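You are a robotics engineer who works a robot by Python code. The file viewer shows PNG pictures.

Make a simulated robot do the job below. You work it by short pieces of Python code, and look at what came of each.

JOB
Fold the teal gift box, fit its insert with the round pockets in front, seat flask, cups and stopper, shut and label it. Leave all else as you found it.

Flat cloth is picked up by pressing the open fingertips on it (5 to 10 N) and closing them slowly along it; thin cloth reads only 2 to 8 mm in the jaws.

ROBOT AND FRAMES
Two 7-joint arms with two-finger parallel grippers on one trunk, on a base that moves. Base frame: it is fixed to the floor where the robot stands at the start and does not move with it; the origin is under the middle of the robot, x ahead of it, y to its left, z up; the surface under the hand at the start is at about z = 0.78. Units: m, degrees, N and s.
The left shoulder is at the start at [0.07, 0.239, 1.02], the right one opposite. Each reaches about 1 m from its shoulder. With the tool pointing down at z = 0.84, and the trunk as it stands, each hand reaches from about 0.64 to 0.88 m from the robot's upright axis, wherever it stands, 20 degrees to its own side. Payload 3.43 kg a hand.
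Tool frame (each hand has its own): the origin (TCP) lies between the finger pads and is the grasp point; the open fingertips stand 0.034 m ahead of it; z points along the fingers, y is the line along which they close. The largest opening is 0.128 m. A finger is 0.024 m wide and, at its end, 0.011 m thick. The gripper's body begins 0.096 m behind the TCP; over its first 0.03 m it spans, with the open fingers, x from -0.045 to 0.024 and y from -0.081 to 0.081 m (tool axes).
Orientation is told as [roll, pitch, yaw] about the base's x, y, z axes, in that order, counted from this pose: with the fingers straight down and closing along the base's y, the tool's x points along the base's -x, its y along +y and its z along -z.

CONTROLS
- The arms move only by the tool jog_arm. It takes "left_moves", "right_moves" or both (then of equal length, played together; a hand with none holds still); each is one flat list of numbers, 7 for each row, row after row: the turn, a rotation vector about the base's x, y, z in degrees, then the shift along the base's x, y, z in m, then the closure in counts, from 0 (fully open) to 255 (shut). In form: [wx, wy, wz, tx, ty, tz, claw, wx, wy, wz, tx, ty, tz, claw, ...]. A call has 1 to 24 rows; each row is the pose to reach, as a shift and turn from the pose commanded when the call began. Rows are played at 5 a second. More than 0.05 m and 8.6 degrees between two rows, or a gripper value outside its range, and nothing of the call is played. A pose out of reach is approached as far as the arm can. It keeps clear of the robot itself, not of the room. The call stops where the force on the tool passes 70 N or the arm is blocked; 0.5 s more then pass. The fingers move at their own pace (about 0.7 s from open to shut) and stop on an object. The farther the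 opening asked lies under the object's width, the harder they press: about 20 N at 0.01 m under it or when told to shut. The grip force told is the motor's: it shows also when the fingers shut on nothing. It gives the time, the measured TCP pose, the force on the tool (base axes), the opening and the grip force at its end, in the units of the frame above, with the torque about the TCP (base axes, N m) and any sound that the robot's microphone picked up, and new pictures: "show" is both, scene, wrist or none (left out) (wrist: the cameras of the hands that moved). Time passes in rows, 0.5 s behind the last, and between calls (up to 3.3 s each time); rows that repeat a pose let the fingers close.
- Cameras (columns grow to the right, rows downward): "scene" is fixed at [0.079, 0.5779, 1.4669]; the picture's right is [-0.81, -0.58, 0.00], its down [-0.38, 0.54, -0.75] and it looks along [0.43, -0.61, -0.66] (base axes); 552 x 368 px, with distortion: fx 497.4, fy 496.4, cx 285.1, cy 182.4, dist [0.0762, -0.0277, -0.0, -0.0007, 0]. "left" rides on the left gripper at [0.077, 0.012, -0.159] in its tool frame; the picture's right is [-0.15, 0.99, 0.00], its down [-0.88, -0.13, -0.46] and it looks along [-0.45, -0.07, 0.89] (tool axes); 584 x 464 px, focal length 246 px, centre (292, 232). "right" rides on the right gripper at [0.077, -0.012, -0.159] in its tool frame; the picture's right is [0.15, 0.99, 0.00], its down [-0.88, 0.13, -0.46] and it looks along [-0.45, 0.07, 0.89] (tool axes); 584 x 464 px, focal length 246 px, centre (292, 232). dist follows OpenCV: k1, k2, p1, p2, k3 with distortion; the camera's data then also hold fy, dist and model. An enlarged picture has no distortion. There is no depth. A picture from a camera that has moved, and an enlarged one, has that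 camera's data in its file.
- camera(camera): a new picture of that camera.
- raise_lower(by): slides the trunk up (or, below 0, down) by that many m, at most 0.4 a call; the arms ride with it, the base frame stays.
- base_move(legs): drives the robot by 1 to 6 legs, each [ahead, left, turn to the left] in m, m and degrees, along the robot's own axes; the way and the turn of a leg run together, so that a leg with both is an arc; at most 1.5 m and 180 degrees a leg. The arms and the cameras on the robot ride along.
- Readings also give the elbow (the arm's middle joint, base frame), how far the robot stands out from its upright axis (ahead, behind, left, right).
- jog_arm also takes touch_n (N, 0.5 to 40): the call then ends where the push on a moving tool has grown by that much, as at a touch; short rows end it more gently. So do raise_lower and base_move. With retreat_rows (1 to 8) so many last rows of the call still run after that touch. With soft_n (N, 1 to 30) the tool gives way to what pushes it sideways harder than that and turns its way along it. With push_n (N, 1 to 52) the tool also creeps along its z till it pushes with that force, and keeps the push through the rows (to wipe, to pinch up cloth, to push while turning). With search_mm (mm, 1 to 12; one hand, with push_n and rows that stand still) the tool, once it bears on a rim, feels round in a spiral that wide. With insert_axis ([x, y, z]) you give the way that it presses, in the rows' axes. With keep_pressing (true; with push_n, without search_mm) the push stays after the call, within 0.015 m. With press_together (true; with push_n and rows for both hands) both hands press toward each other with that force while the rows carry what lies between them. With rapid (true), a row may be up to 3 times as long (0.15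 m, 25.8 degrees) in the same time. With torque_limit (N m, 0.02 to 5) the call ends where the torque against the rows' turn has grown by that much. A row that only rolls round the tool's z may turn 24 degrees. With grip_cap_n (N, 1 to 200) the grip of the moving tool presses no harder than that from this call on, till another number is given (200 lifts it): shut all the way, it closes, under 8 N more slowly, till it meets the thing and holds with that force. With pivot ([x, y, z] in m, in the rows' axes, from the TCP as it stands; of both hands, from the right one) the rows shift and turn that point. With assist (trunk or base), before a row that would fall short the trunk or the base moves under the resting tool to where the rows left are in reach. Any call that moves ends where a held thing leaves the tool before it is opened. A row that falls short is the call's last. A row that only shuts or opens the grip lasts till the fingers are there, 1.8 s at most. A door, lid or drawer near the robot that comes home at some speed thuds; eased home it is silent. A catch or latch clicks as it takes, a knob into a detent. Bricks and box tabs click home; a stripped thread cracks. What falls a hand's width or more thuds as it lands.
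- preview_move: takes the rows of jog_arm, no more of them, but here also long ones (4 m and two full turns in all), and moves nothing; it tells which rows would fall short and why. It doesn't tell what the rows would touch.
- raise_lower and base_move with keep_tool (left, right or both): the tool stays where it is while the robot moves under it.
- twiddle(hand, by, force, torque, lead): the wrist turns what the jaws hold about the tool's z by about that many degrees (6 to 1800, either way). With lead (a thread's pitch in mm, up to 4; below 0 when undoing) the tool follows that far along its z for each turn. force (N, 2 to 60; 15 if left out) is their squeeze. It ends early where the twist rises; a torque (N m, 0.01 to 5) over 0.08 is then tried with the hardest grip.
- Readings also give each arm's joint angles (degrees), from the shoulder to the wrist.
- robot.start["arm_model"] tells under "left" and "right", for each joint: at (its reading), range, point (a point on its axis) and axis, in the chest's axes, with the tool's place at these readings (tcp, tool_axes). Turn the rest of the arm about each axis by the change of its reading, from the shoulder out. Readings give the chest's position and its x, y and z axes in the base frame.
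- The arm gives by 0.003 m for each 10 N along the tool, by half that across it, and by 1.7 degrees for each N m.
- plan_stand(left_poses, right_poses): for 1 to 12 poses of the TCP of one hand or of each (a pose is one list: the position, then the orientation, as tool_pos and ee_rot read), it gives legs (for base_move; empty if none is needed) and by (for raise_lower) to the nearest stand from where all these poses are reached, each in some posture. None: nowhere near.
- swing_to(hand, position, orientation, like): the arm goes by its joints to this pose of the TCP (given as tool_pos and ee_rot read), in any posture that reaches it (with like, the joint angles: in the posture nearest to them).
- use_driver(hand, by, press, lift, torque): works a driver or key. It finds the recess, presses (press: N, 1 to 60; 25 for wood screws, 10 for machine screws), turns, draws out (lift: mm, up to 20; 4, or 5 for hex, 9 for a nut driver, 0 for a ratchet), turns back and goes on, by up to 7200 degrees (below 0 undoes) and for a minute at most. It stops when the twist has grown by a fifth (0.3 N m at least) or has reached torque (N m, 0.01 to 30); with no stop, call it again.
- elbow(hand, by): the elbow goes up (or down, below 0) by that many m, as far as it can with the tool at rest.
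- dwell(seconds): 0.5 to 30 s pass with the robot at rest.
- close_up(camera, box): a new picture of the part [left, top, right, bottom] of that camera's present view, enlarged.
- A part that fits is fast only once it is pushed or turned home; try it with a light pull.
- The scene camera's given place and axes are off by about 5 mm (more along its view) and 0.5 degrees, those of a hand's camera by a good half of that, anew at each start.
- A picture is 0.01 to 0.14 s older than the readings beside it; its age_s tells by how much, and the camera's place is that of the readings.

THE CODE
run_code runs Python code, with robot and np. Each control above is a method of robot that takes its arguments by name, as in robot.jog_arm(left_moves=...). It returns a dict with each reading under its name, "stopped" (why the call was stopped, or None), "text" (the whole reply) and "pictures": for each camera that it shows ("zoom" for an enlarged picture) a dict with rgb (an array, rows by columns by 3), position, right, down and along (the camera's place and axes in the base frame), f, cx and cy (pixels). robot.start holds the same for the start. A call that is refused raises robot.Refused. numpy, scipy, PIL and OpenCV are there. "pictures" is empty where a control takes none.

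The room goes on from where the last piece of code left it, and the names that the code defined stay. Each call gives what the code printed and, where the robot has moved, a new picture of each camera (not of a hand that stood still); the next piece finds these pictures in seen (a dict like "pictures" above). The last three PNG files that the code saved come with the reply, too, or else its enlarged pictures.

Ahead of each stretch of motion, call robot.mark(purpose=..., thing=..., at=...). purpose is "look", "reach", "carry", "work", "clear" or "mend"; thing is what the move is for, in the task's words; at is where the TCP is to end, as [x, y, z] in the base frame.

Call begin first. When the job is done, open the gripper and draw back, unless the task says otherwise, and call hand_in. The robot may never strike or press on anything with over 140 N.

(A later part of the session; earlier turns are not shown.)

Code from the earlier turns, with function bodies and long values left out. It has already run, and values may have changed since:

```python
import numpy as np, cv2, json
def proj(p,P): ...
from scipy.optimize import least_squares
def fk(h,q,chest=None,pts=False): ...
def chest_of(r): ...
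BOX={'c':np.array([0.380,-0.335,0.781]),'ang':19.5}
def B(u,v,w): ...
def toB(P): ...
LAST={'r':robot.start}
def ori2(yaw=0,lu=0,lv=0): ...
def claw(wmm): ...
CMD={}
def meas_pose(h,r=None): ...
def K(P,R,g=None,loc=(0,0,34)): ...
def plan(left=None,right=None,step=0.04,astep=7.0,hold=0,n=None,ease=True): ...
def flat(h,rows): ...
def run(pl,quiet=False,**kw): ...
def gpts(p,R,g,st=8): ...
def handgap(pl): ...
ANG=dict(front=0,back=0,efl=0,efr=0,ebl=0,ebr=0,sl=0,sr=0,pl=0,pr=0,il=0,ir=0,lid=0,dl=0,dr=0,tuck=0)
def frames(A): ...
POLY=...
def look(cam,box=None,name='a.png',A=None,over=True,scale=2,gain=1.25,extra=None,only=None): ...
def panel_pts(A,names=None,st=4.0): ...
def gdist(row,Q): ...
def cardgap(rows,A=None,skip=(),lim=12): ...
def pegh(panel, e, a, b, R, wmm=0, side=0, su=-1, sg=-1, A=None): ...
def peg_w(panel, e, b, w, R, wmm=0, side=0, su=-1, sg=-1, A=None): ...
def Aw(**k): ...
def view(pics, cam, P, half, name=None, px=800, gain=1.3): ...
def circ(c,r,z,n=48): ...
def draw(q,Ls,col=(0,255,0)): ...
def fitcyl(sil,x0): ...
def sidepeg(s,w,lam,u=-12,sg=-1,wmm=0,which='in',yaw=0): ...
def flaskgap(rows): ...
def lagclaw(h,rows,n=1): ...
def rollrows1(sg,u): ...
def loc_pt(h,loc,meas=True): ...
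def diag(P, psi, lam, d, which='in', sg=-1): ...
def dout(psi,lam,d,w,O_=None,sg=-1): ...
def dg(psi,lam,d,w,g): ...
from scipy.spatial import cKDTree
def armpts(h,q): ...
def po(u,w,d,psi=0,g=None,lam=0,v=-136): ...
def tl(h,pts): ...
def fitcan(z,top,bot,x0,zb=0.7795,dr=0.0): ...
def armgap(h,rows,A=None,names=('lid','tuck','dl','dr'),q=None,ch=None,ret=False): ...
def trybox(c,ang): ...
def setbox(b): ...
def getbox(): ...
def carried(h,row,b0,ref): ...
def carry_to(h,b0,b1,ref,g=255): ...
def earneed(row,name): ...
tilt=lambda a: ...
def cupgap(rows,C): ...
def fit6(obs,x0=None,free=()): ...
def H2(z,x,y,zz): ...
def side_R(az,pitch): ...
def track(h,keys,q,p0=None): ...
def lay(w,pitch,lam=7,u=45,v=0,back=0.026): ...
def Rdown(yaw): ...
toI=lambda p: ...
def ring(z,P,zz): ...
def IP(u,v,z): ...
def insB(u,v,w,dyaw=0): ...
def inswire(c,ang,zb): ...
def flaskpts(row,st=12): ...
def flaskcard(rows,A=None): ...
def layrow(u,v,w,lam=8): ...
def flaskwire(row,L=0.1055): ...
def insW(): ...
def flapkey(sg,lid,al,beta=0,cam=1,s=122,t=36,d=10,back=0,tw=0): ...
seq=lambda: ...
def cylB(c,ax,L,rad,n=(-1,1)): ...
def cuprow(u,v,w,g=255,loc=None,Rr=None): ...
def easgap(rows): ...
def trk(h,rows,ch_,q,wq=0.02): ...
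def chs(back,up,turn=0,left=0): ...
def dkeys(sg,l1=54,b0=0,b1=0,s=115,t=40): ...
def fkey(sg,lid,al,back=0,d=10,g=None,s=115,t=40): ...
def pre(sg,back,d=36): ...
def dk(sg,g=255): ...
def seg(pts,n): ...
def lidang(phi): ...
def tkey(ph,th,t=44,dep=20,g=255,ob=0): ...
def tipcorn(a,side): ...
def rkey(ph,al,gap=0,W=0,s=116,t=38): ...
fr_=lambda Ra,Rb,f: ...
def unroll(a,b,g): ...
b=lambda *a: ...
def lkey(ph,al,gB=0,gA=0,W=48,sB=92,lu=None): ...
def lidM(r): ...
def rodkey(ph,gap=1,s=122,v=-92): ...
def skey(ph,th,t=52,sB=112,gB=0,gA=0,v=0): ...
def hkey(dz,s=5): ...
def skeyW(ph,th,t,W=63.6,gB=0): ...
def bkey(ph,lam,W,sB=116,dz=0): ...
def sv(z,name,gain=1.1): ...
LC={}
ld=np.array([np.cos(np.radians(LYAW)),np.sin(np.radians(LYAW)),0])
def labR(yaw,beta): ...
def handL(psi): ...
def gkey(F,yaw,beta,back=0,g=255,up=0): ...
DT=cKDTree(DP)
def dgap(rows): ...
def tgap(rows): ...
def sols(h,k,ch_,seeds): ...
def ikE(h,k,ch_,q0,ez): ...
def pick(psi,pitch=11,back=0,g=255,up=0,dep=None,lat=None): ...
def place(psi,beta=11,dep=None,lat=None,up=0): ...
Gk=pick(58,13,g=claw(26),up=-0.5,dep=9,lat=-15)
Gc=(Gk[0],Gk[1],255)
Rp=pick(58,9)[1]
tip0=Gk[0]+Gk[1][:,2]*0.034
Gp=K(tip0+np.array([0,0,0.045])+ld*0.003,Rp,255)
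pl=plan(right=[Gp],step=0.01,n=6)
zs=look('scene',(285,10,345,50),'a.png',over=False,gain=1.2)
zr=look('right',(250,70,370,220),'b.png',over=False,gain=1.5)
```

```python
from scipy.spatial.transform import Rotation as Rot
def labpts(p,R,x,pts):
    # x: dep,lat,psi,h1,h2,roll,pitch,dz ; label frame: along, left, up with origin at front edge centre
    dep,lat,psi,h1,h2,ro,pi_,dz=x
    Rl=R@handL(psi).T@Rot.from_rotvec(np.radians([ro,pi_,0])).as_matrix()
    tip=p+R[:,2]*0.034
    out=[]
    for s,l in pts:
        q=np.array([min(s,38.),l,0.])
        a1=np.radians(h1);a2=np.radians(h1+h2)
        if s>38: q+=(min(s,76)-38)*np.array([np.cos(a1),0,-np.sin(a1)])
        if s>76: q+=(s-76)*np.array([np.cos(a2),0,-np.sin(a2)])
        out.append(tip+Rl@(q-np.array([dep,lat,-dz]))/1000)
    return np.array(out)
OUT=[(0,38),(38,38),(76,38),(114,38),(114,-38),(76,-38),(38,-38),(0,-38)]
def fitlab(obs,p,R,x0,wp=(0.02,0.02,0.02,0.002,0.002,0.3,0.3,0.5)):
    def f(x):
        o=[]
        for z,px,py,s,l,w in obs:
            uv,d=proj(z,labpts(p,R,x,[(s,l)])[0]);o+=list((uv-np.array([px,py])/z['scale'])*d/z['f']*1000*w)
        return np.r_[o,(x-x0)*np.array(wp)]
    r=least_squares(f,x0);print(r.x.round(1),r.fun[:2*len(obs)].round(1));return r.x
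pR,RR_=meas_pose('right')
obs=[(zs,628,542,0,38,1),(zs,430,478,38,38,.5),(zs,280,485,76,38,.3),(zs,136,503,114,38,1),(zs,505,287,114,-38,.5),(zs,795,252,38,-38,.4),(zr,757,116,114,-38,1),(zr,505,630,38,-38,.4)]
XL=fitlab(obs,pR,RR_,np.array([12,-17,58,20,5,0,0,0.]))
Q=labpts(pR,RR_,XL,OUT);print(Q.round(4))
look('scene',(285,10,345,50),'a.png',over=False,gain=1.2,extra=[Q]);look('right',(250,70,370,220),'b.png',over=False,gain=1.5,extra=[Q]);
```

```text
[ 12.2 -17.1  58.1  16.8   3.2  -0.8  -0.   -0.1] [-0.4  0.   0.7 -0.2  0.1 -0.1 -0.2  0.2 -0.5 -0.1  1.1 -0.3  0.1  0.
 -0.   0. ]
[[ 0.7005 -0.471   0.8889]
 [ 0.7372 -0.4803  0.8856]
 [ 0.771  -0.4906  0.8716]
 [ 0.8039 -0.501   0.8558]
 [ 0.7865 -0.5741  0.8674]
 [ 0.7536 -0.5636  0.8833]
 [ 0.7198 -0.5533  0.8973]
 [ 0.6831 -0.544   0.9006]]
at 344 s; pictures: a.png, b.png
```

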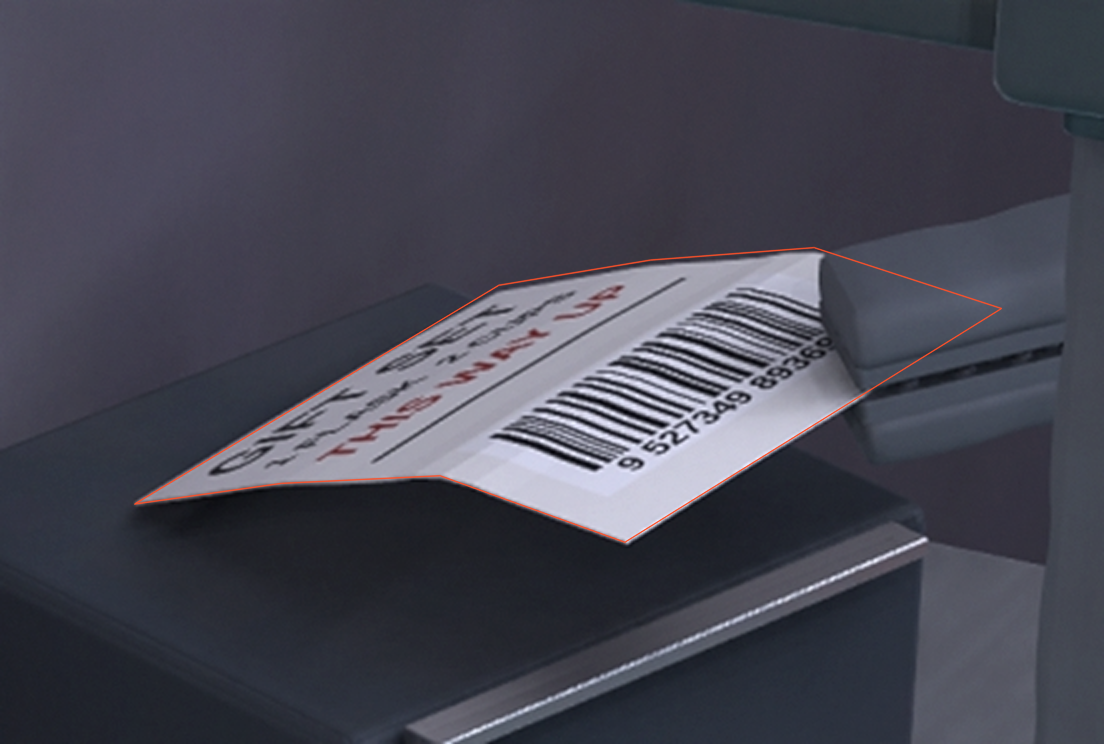

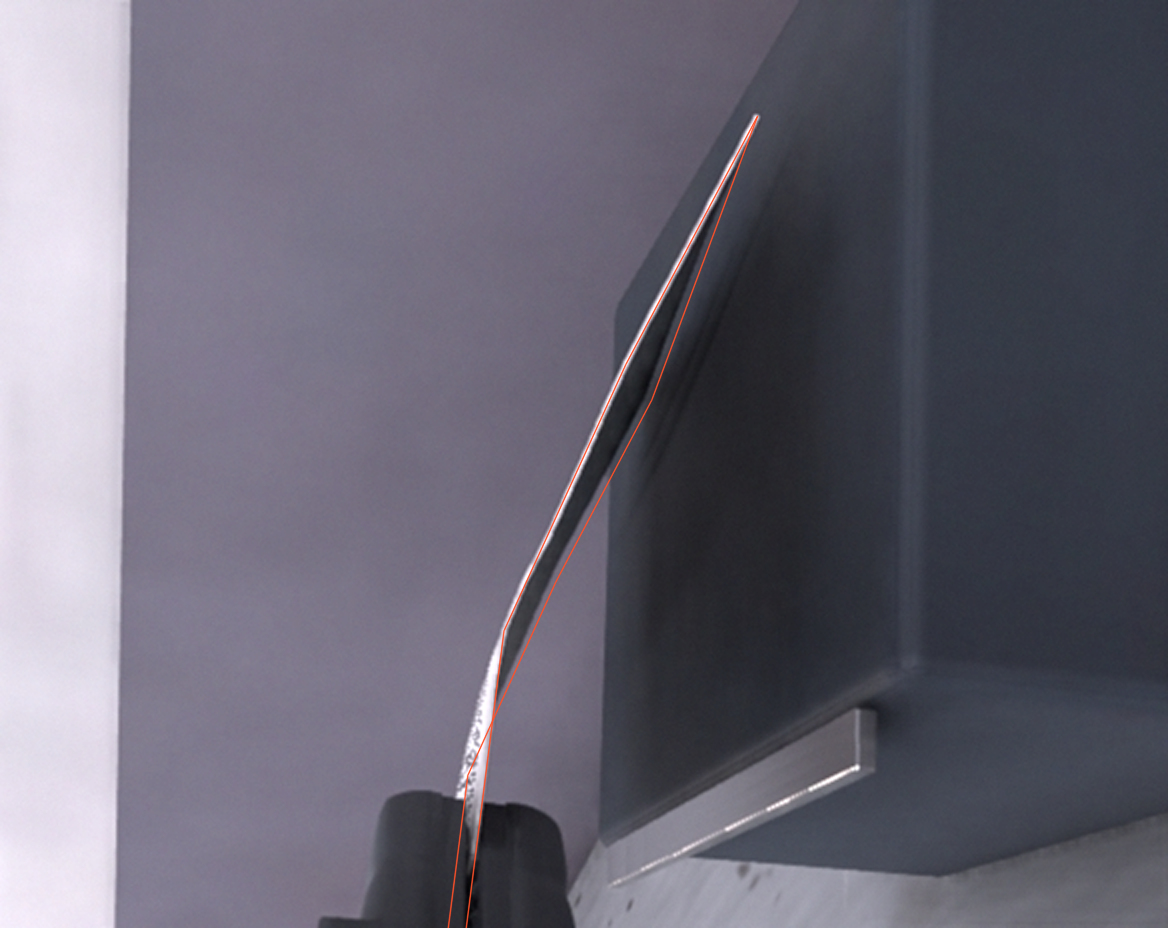

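```python
zs1=look('scene',(160,155,240,225),'a.png',over=False,gain=1.1)
zs2=look('scene',(285,60,425,185),'b.png',over=True,gain=1.3,only=['lid','floor'])
zl=look('left',(190,20,450,300),'c.png',over=True,gain=1.3,only=['lid'])
print(ANG);print({k:v for k,v in POLY.items() if k in('lid','floor','tuck','front')}); print(list(POLY))
T=frames(ANG);print([(T['lid']@np.array([a,b_,0,1]))[:3].round(1) for a,b_ in POLY['lid']])
```

```text
{'front': 87.14882000784586, 'back': 87.20242078679604, 'efl': 90, 'efr': 90, 'ebl': 90, 'ebr': 90, 'sl': 90, 'sr': 90, 'pl': 90, 'pr': 90, 'il': 90, 'ir': 90, 'lid': 93.79757921320396, 'dl': 88, 'dr': 88, 'tuck': 86}
{'floor': [(-86.3, -133.3), (86.3, -133.3), (86.3, 133.3), (-86.3, 133.3)], 'front': [(-86.3, -130), (-164.6, -130), (-164.6, 130), (-86.3, 130)], 'lid': [(164.6, -122), (334, -122), (334, 122), (164.6, 122)], 'tuck': [(334, -118), (388, -118), (401, -112), (406, -98), (406, 98), (401, 112), (388, 118), (334, 118)]}
['floor', 'front', 'back', 'lid', 'tuck', 'efl', 'ebl', 'sl', 'pl', 'il', 'dl', 'efr', 'ebr', 'sr', 'pr', 'ir', 'dr']
[array([  90.1, -122. ,   75.2]), array([ -79.2, -122. ,   72.3]), array([-79.2, 122. ,  72.3]), array([ 90.1, 122. ,  75.2])]
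at 344 s; pictures: a.png, b.png, c.png
```

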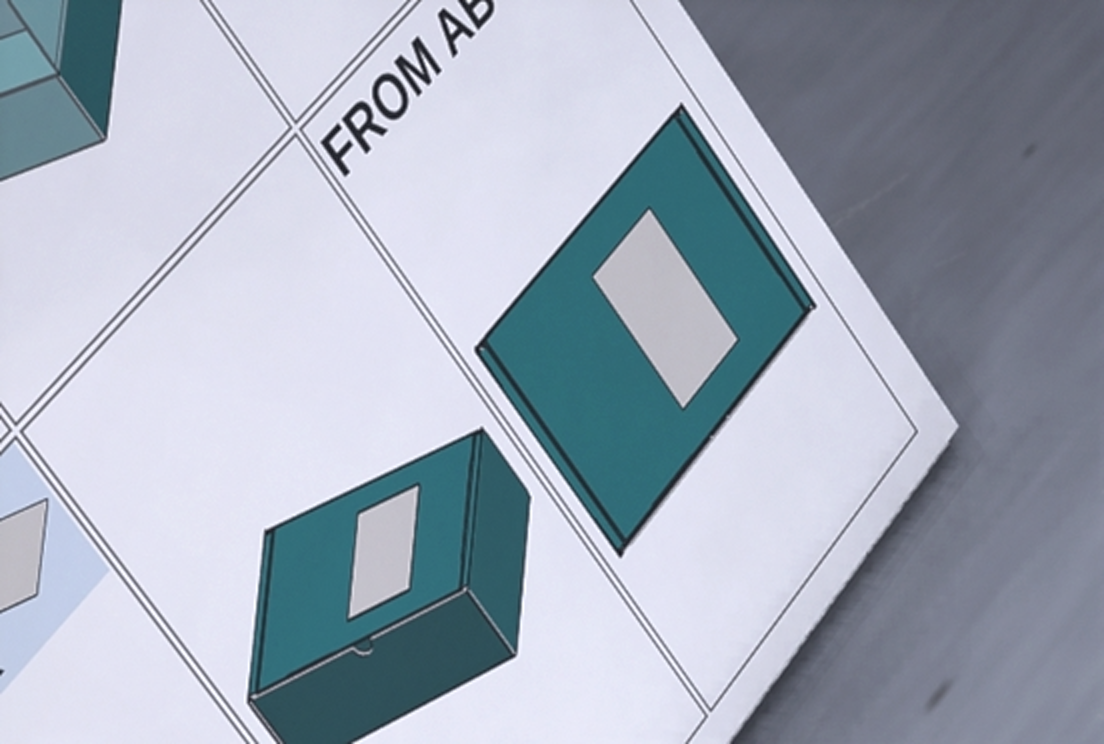

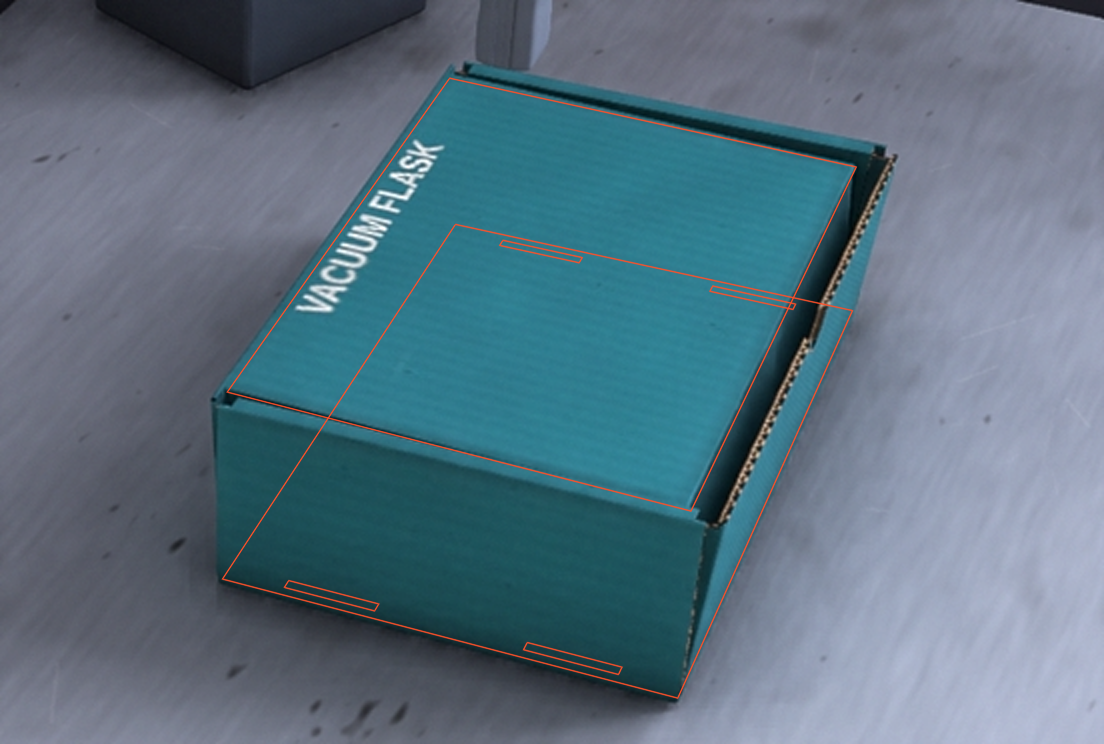

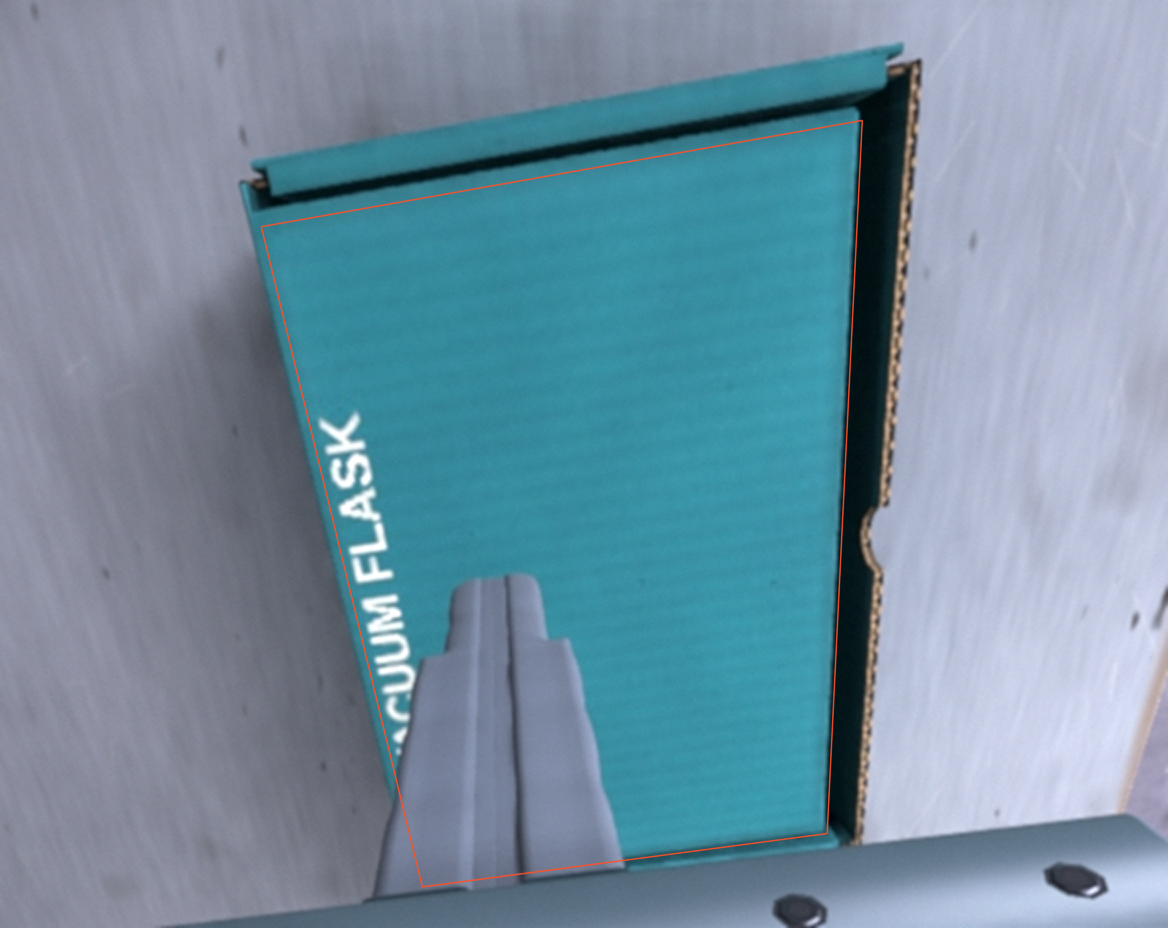

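```python
Hs=cv2.getPerspectiveTransform(np.float32([[478,348],[682,104],[815,306],[621,556]]),np.float32([[88,134],[88,-134],[-88,-134],[-88,134]]))
q=cv2.perspectiveTransform(np.float32([[[593,276],[650,207],[738,340],[683,409]]]),Hs)[0];print(q.round(1),q.mean(0).round(1))
# lid's outer face
def lidtop(u,v):
    T=frames(ANG)['lid'];s=164.6+(90.1-u);return (T@np.array([s,v,-3,1]))[:3]
print([lidtop(u,-20).round(1) for u in (62,24,-14,-52)])
obs=[(zl,860,108,'lid',334,-123,-3),(zl,250,210,'lid',162,-123,-3),(zl,830,836,'lid',334,123,-3)]
for z_,px,py,k,u,v,w in obs:
    P=B(*(frames(ANG)[k]@np.array([u,v,w,1]))[:3]);print(toB(P).round(1),toB(H2(z_,px,py,P[2])).round(1))
for px,py in [(253,160),(902,43),(241,183),(921,61),(887,504),(881,572)]:
    print(toB(H2(zl,px,py,BOX['c'][2]+0.079)).round(1))
for px,py in [(450,65),(896,156),(718,524),(213,400),(826,305),(808,340)]:
    print('s',toB(H2(zs2,px,py,BOX['c'][2]+0.079)).round(1))
```

```text
[[ 57.3  18.3]
 [ 57.3 -57.8]
 [-57.3 -57.3]
 [-56.8  18.1]] [  0.1 -19.7]
[array([ 62. , -20. ,  77.7]), array([ 24. , -20. ,  77.1]), array([-14. , -20. ,  76.4]), array([-52. , -20. ,  75.7])]
[ -79.3 -123.    75.3] [ -77.3 -124.7   75.3]
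[  92.7 -123.    78.3] [  91.4 -126.1   78.3]
[-79.3 123.   75.3] [-79.2 121.   75.3]
[  87.1 -137.2   79. ]
[ -85.8 -136.7   79. ]
[  91.9 -132.6   79. ]
[ -91.  -132.1   79. ]
[-90.6 -15.4  79. ]
[-90.3   7.9  79. ]
s [  91.5 -125.7   79. ]
s [ -93.4 -124.4   79. ]
s [-91.1 134.5  79. ]
s [ 90.9 133.6  79. ]
s [-93.1  -9.4  79. ]
s [-92.5  15.6  79. ]
at 344 s; pictures: none, as the robot has not moved
```

```python
TU,TV=60.5,-19.7
def layR(beta,x=None,dyaw=0):
    x=XL if x is None else x
    return labR(BOX['ang']+dyaw,beta)@Rot.from_rotvec(np.radians([x[5],x[6],0])).as_matrix().T@handL(x[2])
def lay(beta,h1,h2,up=0,du=0,dv=0,dyaw=0,g=255):
    R=layR(beta,dyaw=dyaw);x=XL.copy();x[3]=h1;x[4]=h2
    far=labpts(np.zeros(3),R,x,[(114,0)])[0]
    return (B(TU+du,TV+dv,78.2+up)-far,R,g)
def tipB(k): return toB(k[0]+k[1][:,2]*0.034).round(1)
for beta,th in [(8,24),(10,24),(12,22),(12,26),(14,22)]:
    k=lay(beta,th-beta,-th-1);ko=(k[0],k[1],claw(8))
    PP=panel_pts(ANG)
    print(beta,th,tipB(k),{n:round(gdist(ko,Q)-3) for n,Q in PP.items() if gdist(ko,Q)<25},tgap([ko]))
kh=lay(10,17,3.5,up=14);print(tipB(kh))
pR,RR_=CMD['right']
mid=(pR+np.array([-0.04,0.045,0.022]),fr_(RR_,kh[1],0.25),255)
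pl=plan(right=[mid,kh],step=0.035)
for k in pl['right']:
    Q=labpts(k[0],k[1],XL,OUT);QB=np.array([toB(q) for q in Q]);print(tipB(k),QB[3].round(),QB[4].round(),round(DT.query(Q)[0].min()*1000))
print(handgap(pl),dgap(pl['right']));cardgap(pl['right'])
ch=chest_of(LAST['r']);q0=np.array(LAST['r']['right_joint angles'])
for q,e,mg in trk('right',pl['right']+[lay(10,14,-25)],ch,q0): print(q.round(),round(e,1),round(mg),fk('right',q,ch,True)[2][3].round(2))
print(robot.preview_move(right_moves=flat('right',pl['right']+[lay(10,14,-25)]))['text'])
```

```text
8 24 [-37.8 -36.8  96.7] {'front': 2, 'lid': 0, 'tuck': 3, 'efr': 3, 'sr': 1, 'pr': 1, 'ir': 1, 'dr': 5} [24]
10 24 [-37.6 -36.8  97.6] {'front': 4, 'lid': 1, 'tuck': 6, 'efr': 6, 'sr': 4, 'pr': 3, 'ir': 3, 'dr': 7} [27]
12 22 [-38.  -36.8  97.3] {'front': 6, 'lid': 1, 'tuck': 6, 'efr': 7, 'sr': 5, 'pr': 4, 'ir': 4, 'dr': 8} [29]
12 26 [-36.9 -36.8  99.7] {'front': 8, 'lid': 4, 'tuck': 9, 'efr': 9, 'sr': 7, 'pr': 7, 'ir': 7, 'dr': 10} [31]
14 22 [-37.7 -36.8  98.2] {'front': 8, 'lid': 3, 'tuck': 9, 'efr': 9, 'sr': 8, 'pr': 7, 'ir': 7, 'dr': 10} [32]
[-31.5 -36.8 133.4]
[ 152.8 -251.8  122.1] [ 260. -243.   82.] [ 231. -312.   92.] 12
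[ 136.2 -223.5  133.6] [ 242. -208.   93.] [ 217. -279.  102.] 27
[ 115.3 -197.   137.2] [ 220. -176.   96.] [ 198. -248.  104.] 34
[  92.1 -171.4  136.5] [ 196. -144.   95.] [ 177. -218.  102.] 38
[  68.9 -145.9  135.8] [ 171. -113.   94.] [ 156. -188.  100.] 61
[  45.6 -120.4  135.2] [146. -82.  94.] [ 134. -157.   98.] 91
[ 22.3 -95.  134.6] [120. -52.  93.] [ 112. -127.   96.] 125
[ -1.1 -69.7 134.1] [ 95. -21.  93.] [ 90. -97.  95.] 161
[-21.  -48.2 133.6] [73.  5. 93.] [ 71. -71.  93.] 192
[-31.5 -36.8 133.4] [61. 18. 93.] [ 61. -58.  93.] 209
[190, 167, 150, 135, 106, 80, 56, 45, 41, 46] [45, 69, 94, 121, 147, 157, 172, 189, 206, 216]
[ 46.  35. -38.  59. -56.  33.  12.] 0.0 57 [ 0.17 -0.76  0.97]
[ 45.  36. -39.  65. -56.  33.  16.] 0.0 59 [ 0.16 -0.77  0.97]
[ 43.  37. -41.  70. -56.  32.  18.] 0.0 60 [ 0.15 -0.78  0.97]
[ 41.  39. -41.  75. -55.  31.  20.] 0.0 62 [ 0.14 -0.79  0.97]
[ 40.  39. -42.  79. -55.  31.  21.] 0.0 62 [ 0.13 -0.79  0.96]
[ 38.  40. -43.  83. -55.  30.  22.] 0.0 61 [ 0.13 -0.8   0.96]
[ 37.  40. -44.  87. -55.  30.  23.] 0.0 57 [ 0.12 -0.8   0.95]
[ 35.  40. -44.  91. -55.  29.  24.] 0.0 53 [ 0.11 -0.8   0.95]
[ 34.  40. -45.  93. -55.  29.  24.] 0.0 51 [ 0.11 -0.8   0.94]
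[ 34.  40. -46.  95. -55.  29.  24.] 0.0 49 [ 0.1  -0.8   0.94]
[ 30.  38. -43.  92. -54.  31.  19.] 0.0 52 [ 0.09 -0.79  0.92]
every row is in reach
at 344 s; pictures: scene
```

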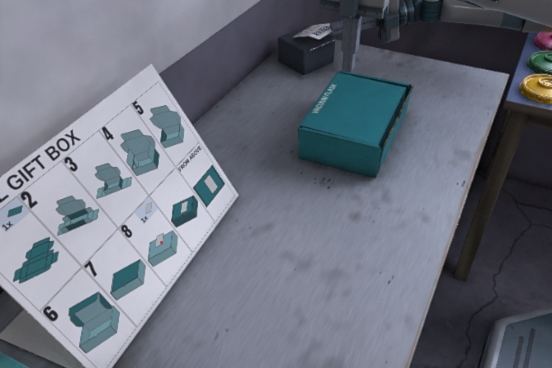

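```python
kh=lay(11,17,3.5,up=12)
m1=(pR+np.array([-0.035,0.025,0.028]),fr_(RR_,kh[1],0.2),255)
R2=fr_(RR_,kh[1],0.75);m2=K(B(-5,-120,143),R2,255)
pl=plan(right=[m1,m2,kh],step=0.035)
Lp=gpts(*CMD['left'],255,st=4)
for k in pl['right']:
    Q=labpts(k[0],k[1],XL,[(s,l) for s in range(0,115,6) for l in range(-38,39,19)]);QB=np.array([toB(q) for q in Q]);print(tipB(k),QB[:,2].min().round(),round(DT.query(Q)[0].min()*1000),round(cKDTree(Lp).query(Q)[0].min()*1000))
print(handgap(pl));cardgap(pl['right'])
robot.mark(purpose='carry',thing='label',at=[float(x) for x in kh[0]])
r=run(pl)
pR,RR_=meas_pose('right');Q=labpts(pR,RR_,XL,OUT)
TG=np.array([B(*lidtop(u,v)) for u,v in [(TU,TV+38),(TU,TV-38),(TU-114,TV-38),(TU-114,TV+38)]])
zs=look('scene',(300,45,420,150),'a.png',over=False,gain=1.2,extra=[Q,TG]);zl=look('left',(190,20,450,300),'b.png',over=False,gain=1.2,extra=[Q,TG]);zr=look('right',(200,40,420,260),'c.png',over=False,gain=1.4,extra=[Q,TG])
```

```text
[ 150.3 -255.1  126.6] 86.0 16 205
[ 128.7 -232.3  143.4] 102.0 32 170
[ 101.2 -209.   143.3] 101.0 34 135
[  73.6 -185.7  143.2] 101.0 49 102
[  45.9 -162.5  143.1] 101.0 76 75
[  18.2 -139.3  143. ] 100.0 108 53
[  -6.7 -114.5  142.3] 100.0 141 33
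[-17.1 -80.7 138.2] 96.0 167 22
[-26.  -52.  134.8] 92.0 194 30
[-30.8 -36.8 133. ] 91.0 209 34
[191, 170, 157, 146, 122, 100, 84, 63, 47, 45]
t 346.3 stopped: None
  left tcp [0.5266, -0.3078, 0.9645] rot [0.0, -0.1, 101.4] tipB [ 37.  -19.5 148.3] F_B [0.1 0.2 0.1] w 0.0 g 16.4 q [98, -6, -113, 44, -68, 80, -38]
  right tcp [0.4518, -0.3702, 0.9168] rot [-84.1, -9.9, 159.3] tipB [-31.2 -36.8 131.2] F_B [-1.   0.  -0.1] w 0.0002 g 19.1 q [35, 41, -47, 96, -57, 28, 28]
  > right joints allow a turn about the tool's z of: [240.0, -210.0]
  > stops so far: 1, the hardest at 77 N
at 346 s; pictures: scene, right, a.png, b.png, c.png
```

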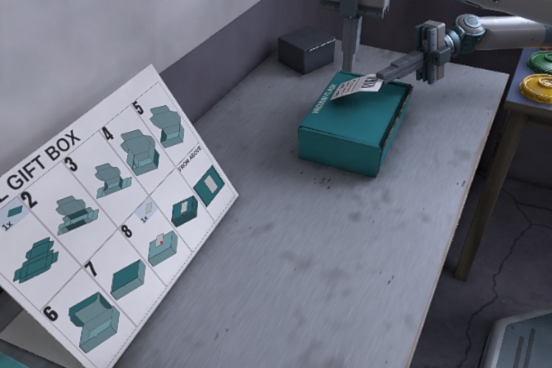

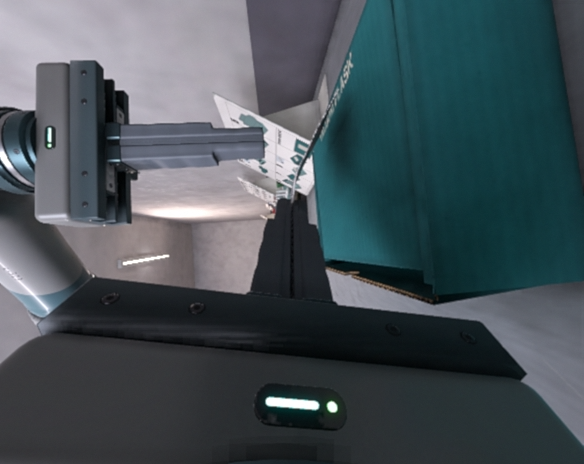

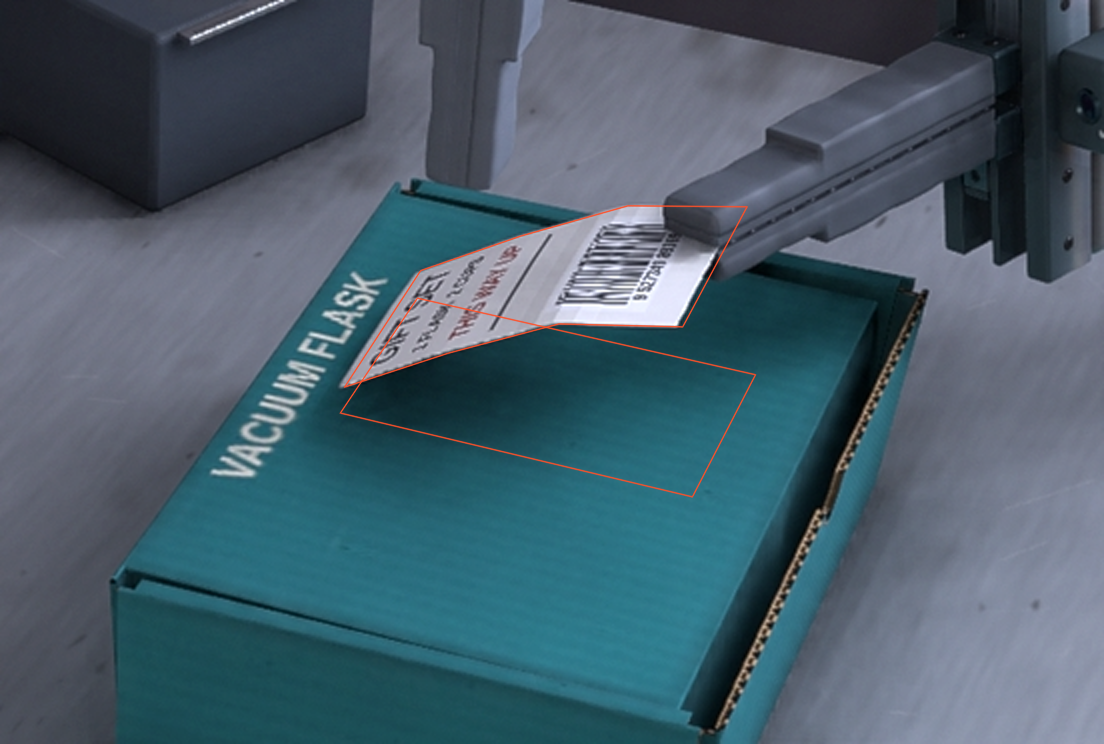

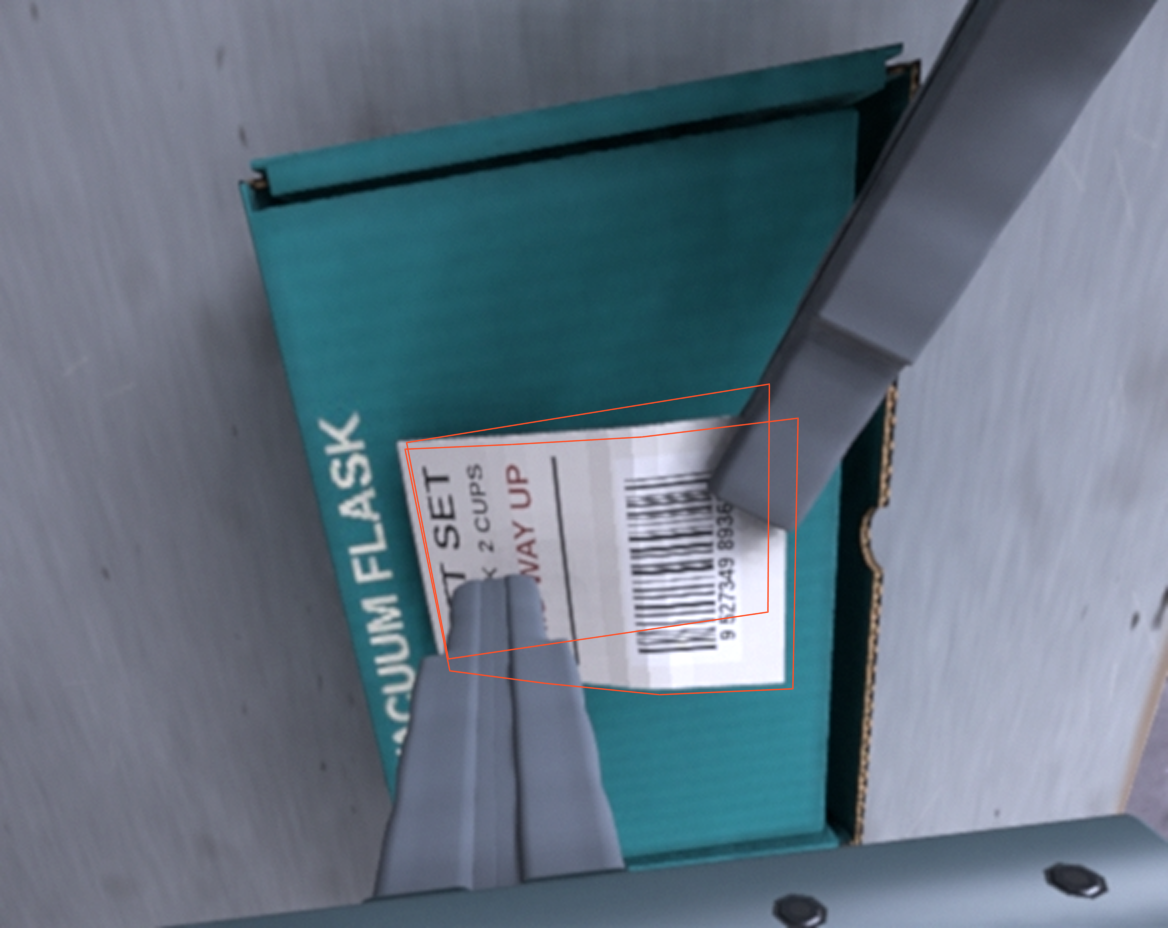

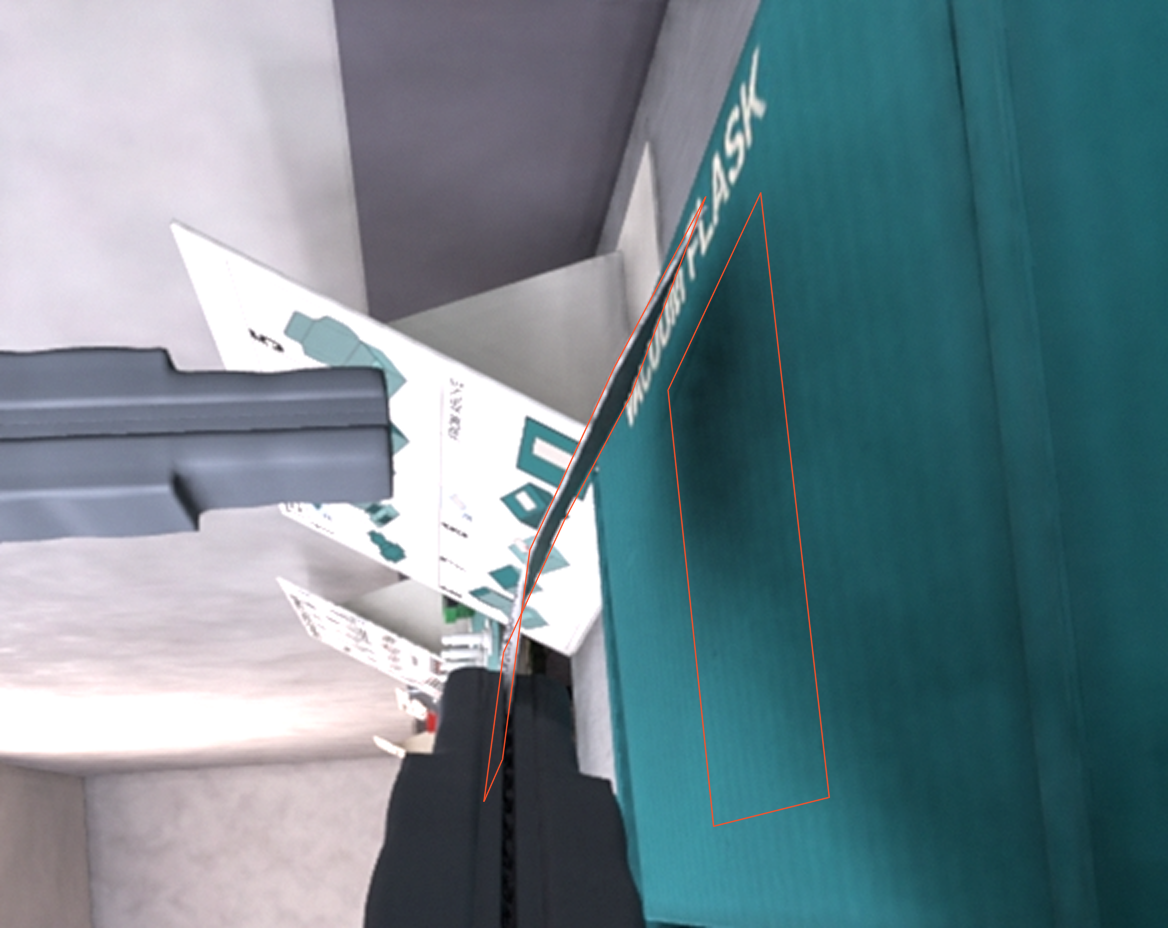

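```python
o=dict(du=-1,dv=1)
kt=lay(11,17,3.5,up=1,**o);kf=lay(12,14,-27,**o)
RL_=ori2(90,0,0)
l1=K(B(42,-22,98),RL_,255)
pl=plan(right=[kt,kf],left=[l1],step=0.012,n=5)
print([tipB(k) for k in pl['right']],handgap(pl))
robot.mark(purpose='carry',thing='label',at=[float(x) for x in kf[0]])
r=run(pl)
pR,RR_=meas_pose('right');x=XL.copy();x[3]=3;x[4]=-4;Q=labpts(pR,RR_,x,OUT)
zs=look('scene',(300,45,420,150),'a.png',over=False,gain=1.2,extra=[TG]);zl=look('left',(150,0,490,320),'b.png',over=False,gain=1.2,extra=[TG]);zr=look('right',(200,40,420,260),'c.png',over=False,gain=1.4,extra=[TG])
```

```text
[array([-31.2, -36.4, 127.8]), array([-32.5, -35.8, 119.2]), array([-34.8, -35.8, 110.7]), array([-36.8, -35.8, 103.5]), array([-37.9, -35.8,  99.7])] [46, 48, 52, 55, 57]
t 347.9 stopped: None
  left tcp [0.5325, -0.309, 0.9139] rot [0.0, -0.2, 101.4] tipB [ 42.6 -21.8  97.7] F_B [-0.9 -0.8 -0.3] w 0.0 g 15.9 q [93, -7, -114, 40, -70, 77, -40]
  right tcp [0.4442, -0.3687, 0.8858] rot [-83.9, -10.6, 159.2] tipB [-38.4 -33.8 100. ] F_B [-0.2  0.7 -0.1] w 0.0002 g 19.0 q [32, 39, -45, 93, -56, 30, 24]
  > left joints allow a turn about the tool's z of: [130.0, -220.0]
  > right joints allow a turn about the tool's z of: [240.0, -200.0]
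  > stops so far: 1, the hardest at 77 N
at 348 s; pictures: scene, right, left, a.png, b.png, c.png
```

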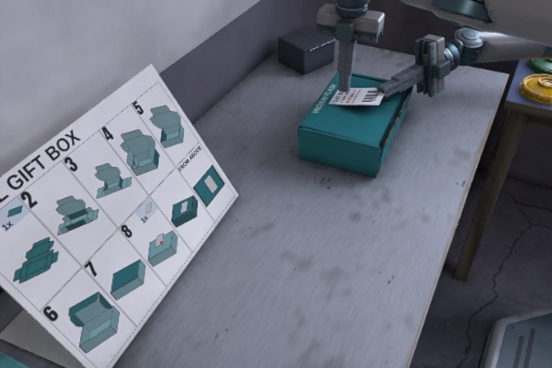

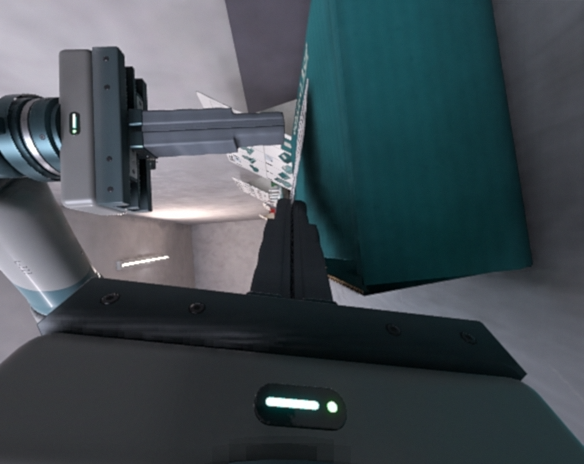

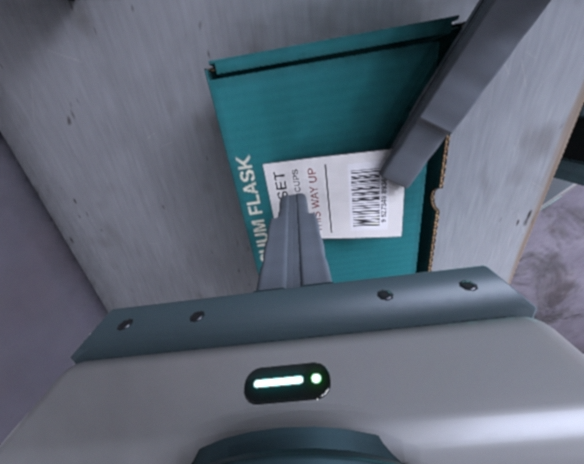

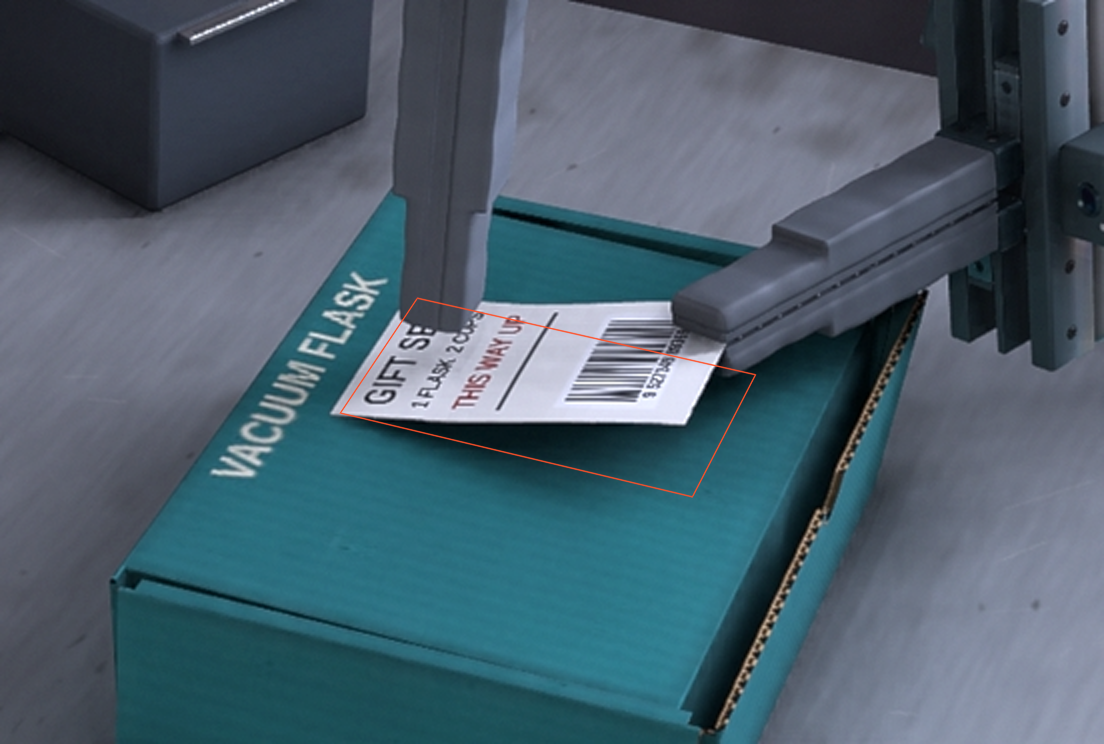

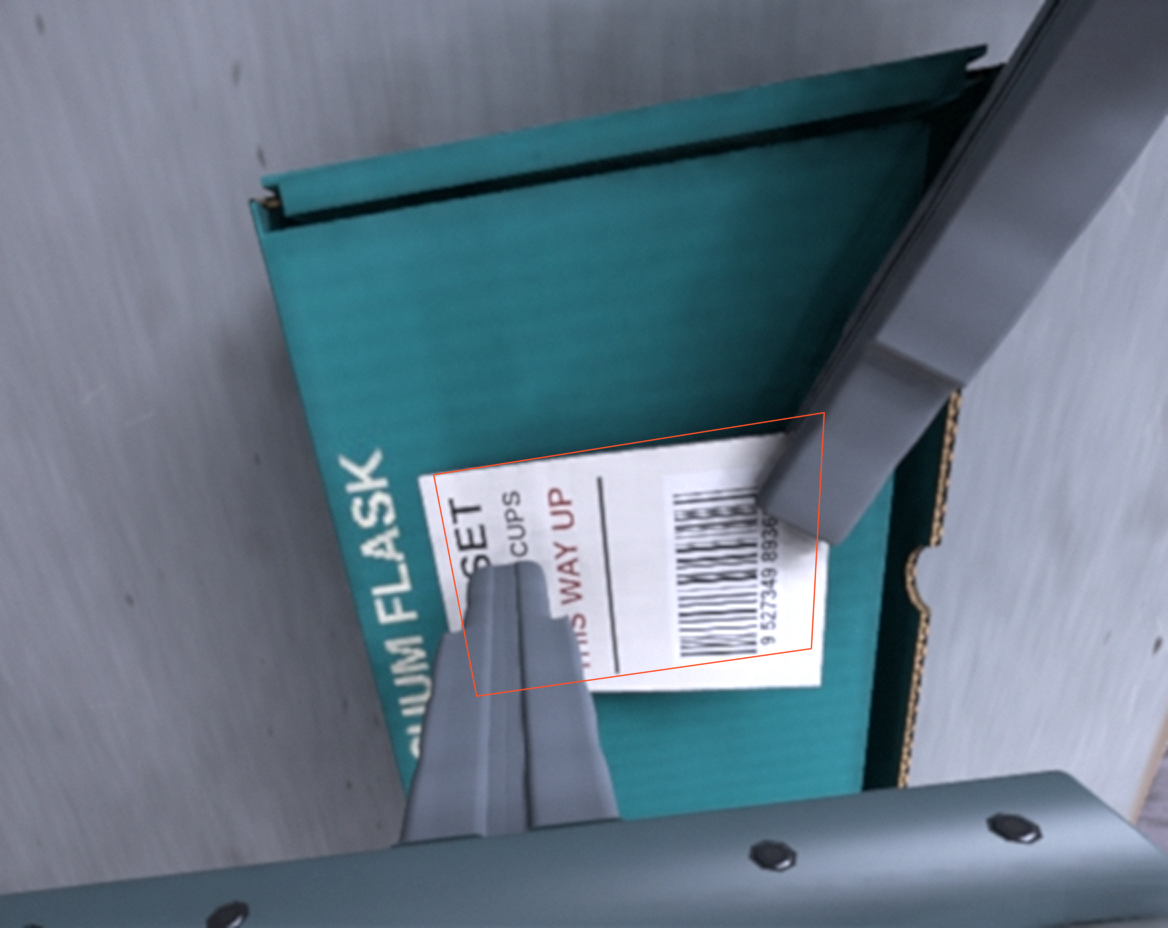

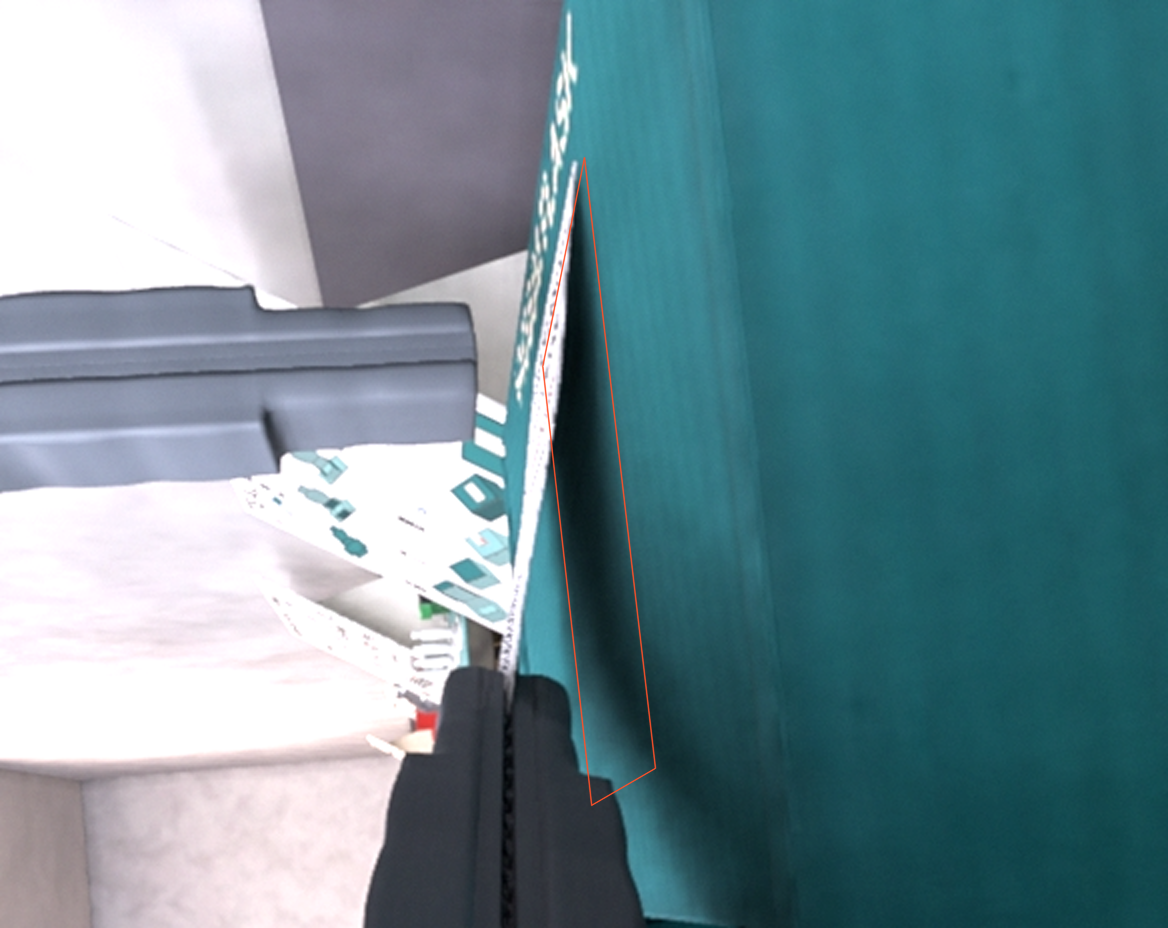

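```python
l2=K(B(42,-21,72),RL_,255)
pl=plan(left=[l2],step=0.004,n=8,ease=False)
robot.mark(purpose='work',thing='label',at=[float(x) for x in K(B(42,-21,77),RL_)[0]])
r=run(pl,touch_n=5)
zs=look('scene',(300,45,420,150),'a.png',over=False,gain=1.2,extra=[TG]);zl=look('left',(150,0,490,320),'b.png',over=False,gain=1.2,extra=[TG]);zr=look('right',(200,40,420,260),'c.png',over=False,gain=1.4,extra=[TG])
```

```text
t 350.2 stopped: stopped in row 8 (left hand): the force on the tool changed by as much as was asked; the commanded pose now lies on the row's line, as far along as the tool got
  left tcp [0.5328, -0.3085, 0.8953] rot [0.0, -0.1, 101.4] tipB [ 43.  -21.4  79.1] F_B [-0.7 -0.7  1.7] w 0.0 g 15.2 q [91, -8, -114, 38, -70, 76, -41]
  right tcp [0.4445, -0.3686, 0.8856] rot [-83.9, -10.6, 159.1] tipB [-38.  -33.8  99.8] F_B [ 0.4  0.2 -1.1] w 0.0002 g 18.9 q [32, 39, -45, 93, -56, 29, 24]
  > left joints allow a turn about the tool's z of: [130.0, -220.0]
  > stops so far: 1, the hardest at 77 N
  > stopped in row 8 (left hand): the force on the tool changed by as much as was asked; the commanded pose now lies on the row's line, as far along as the tool got
at 350 s; pictures: scene, left, a.png, b.png, c.png
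```

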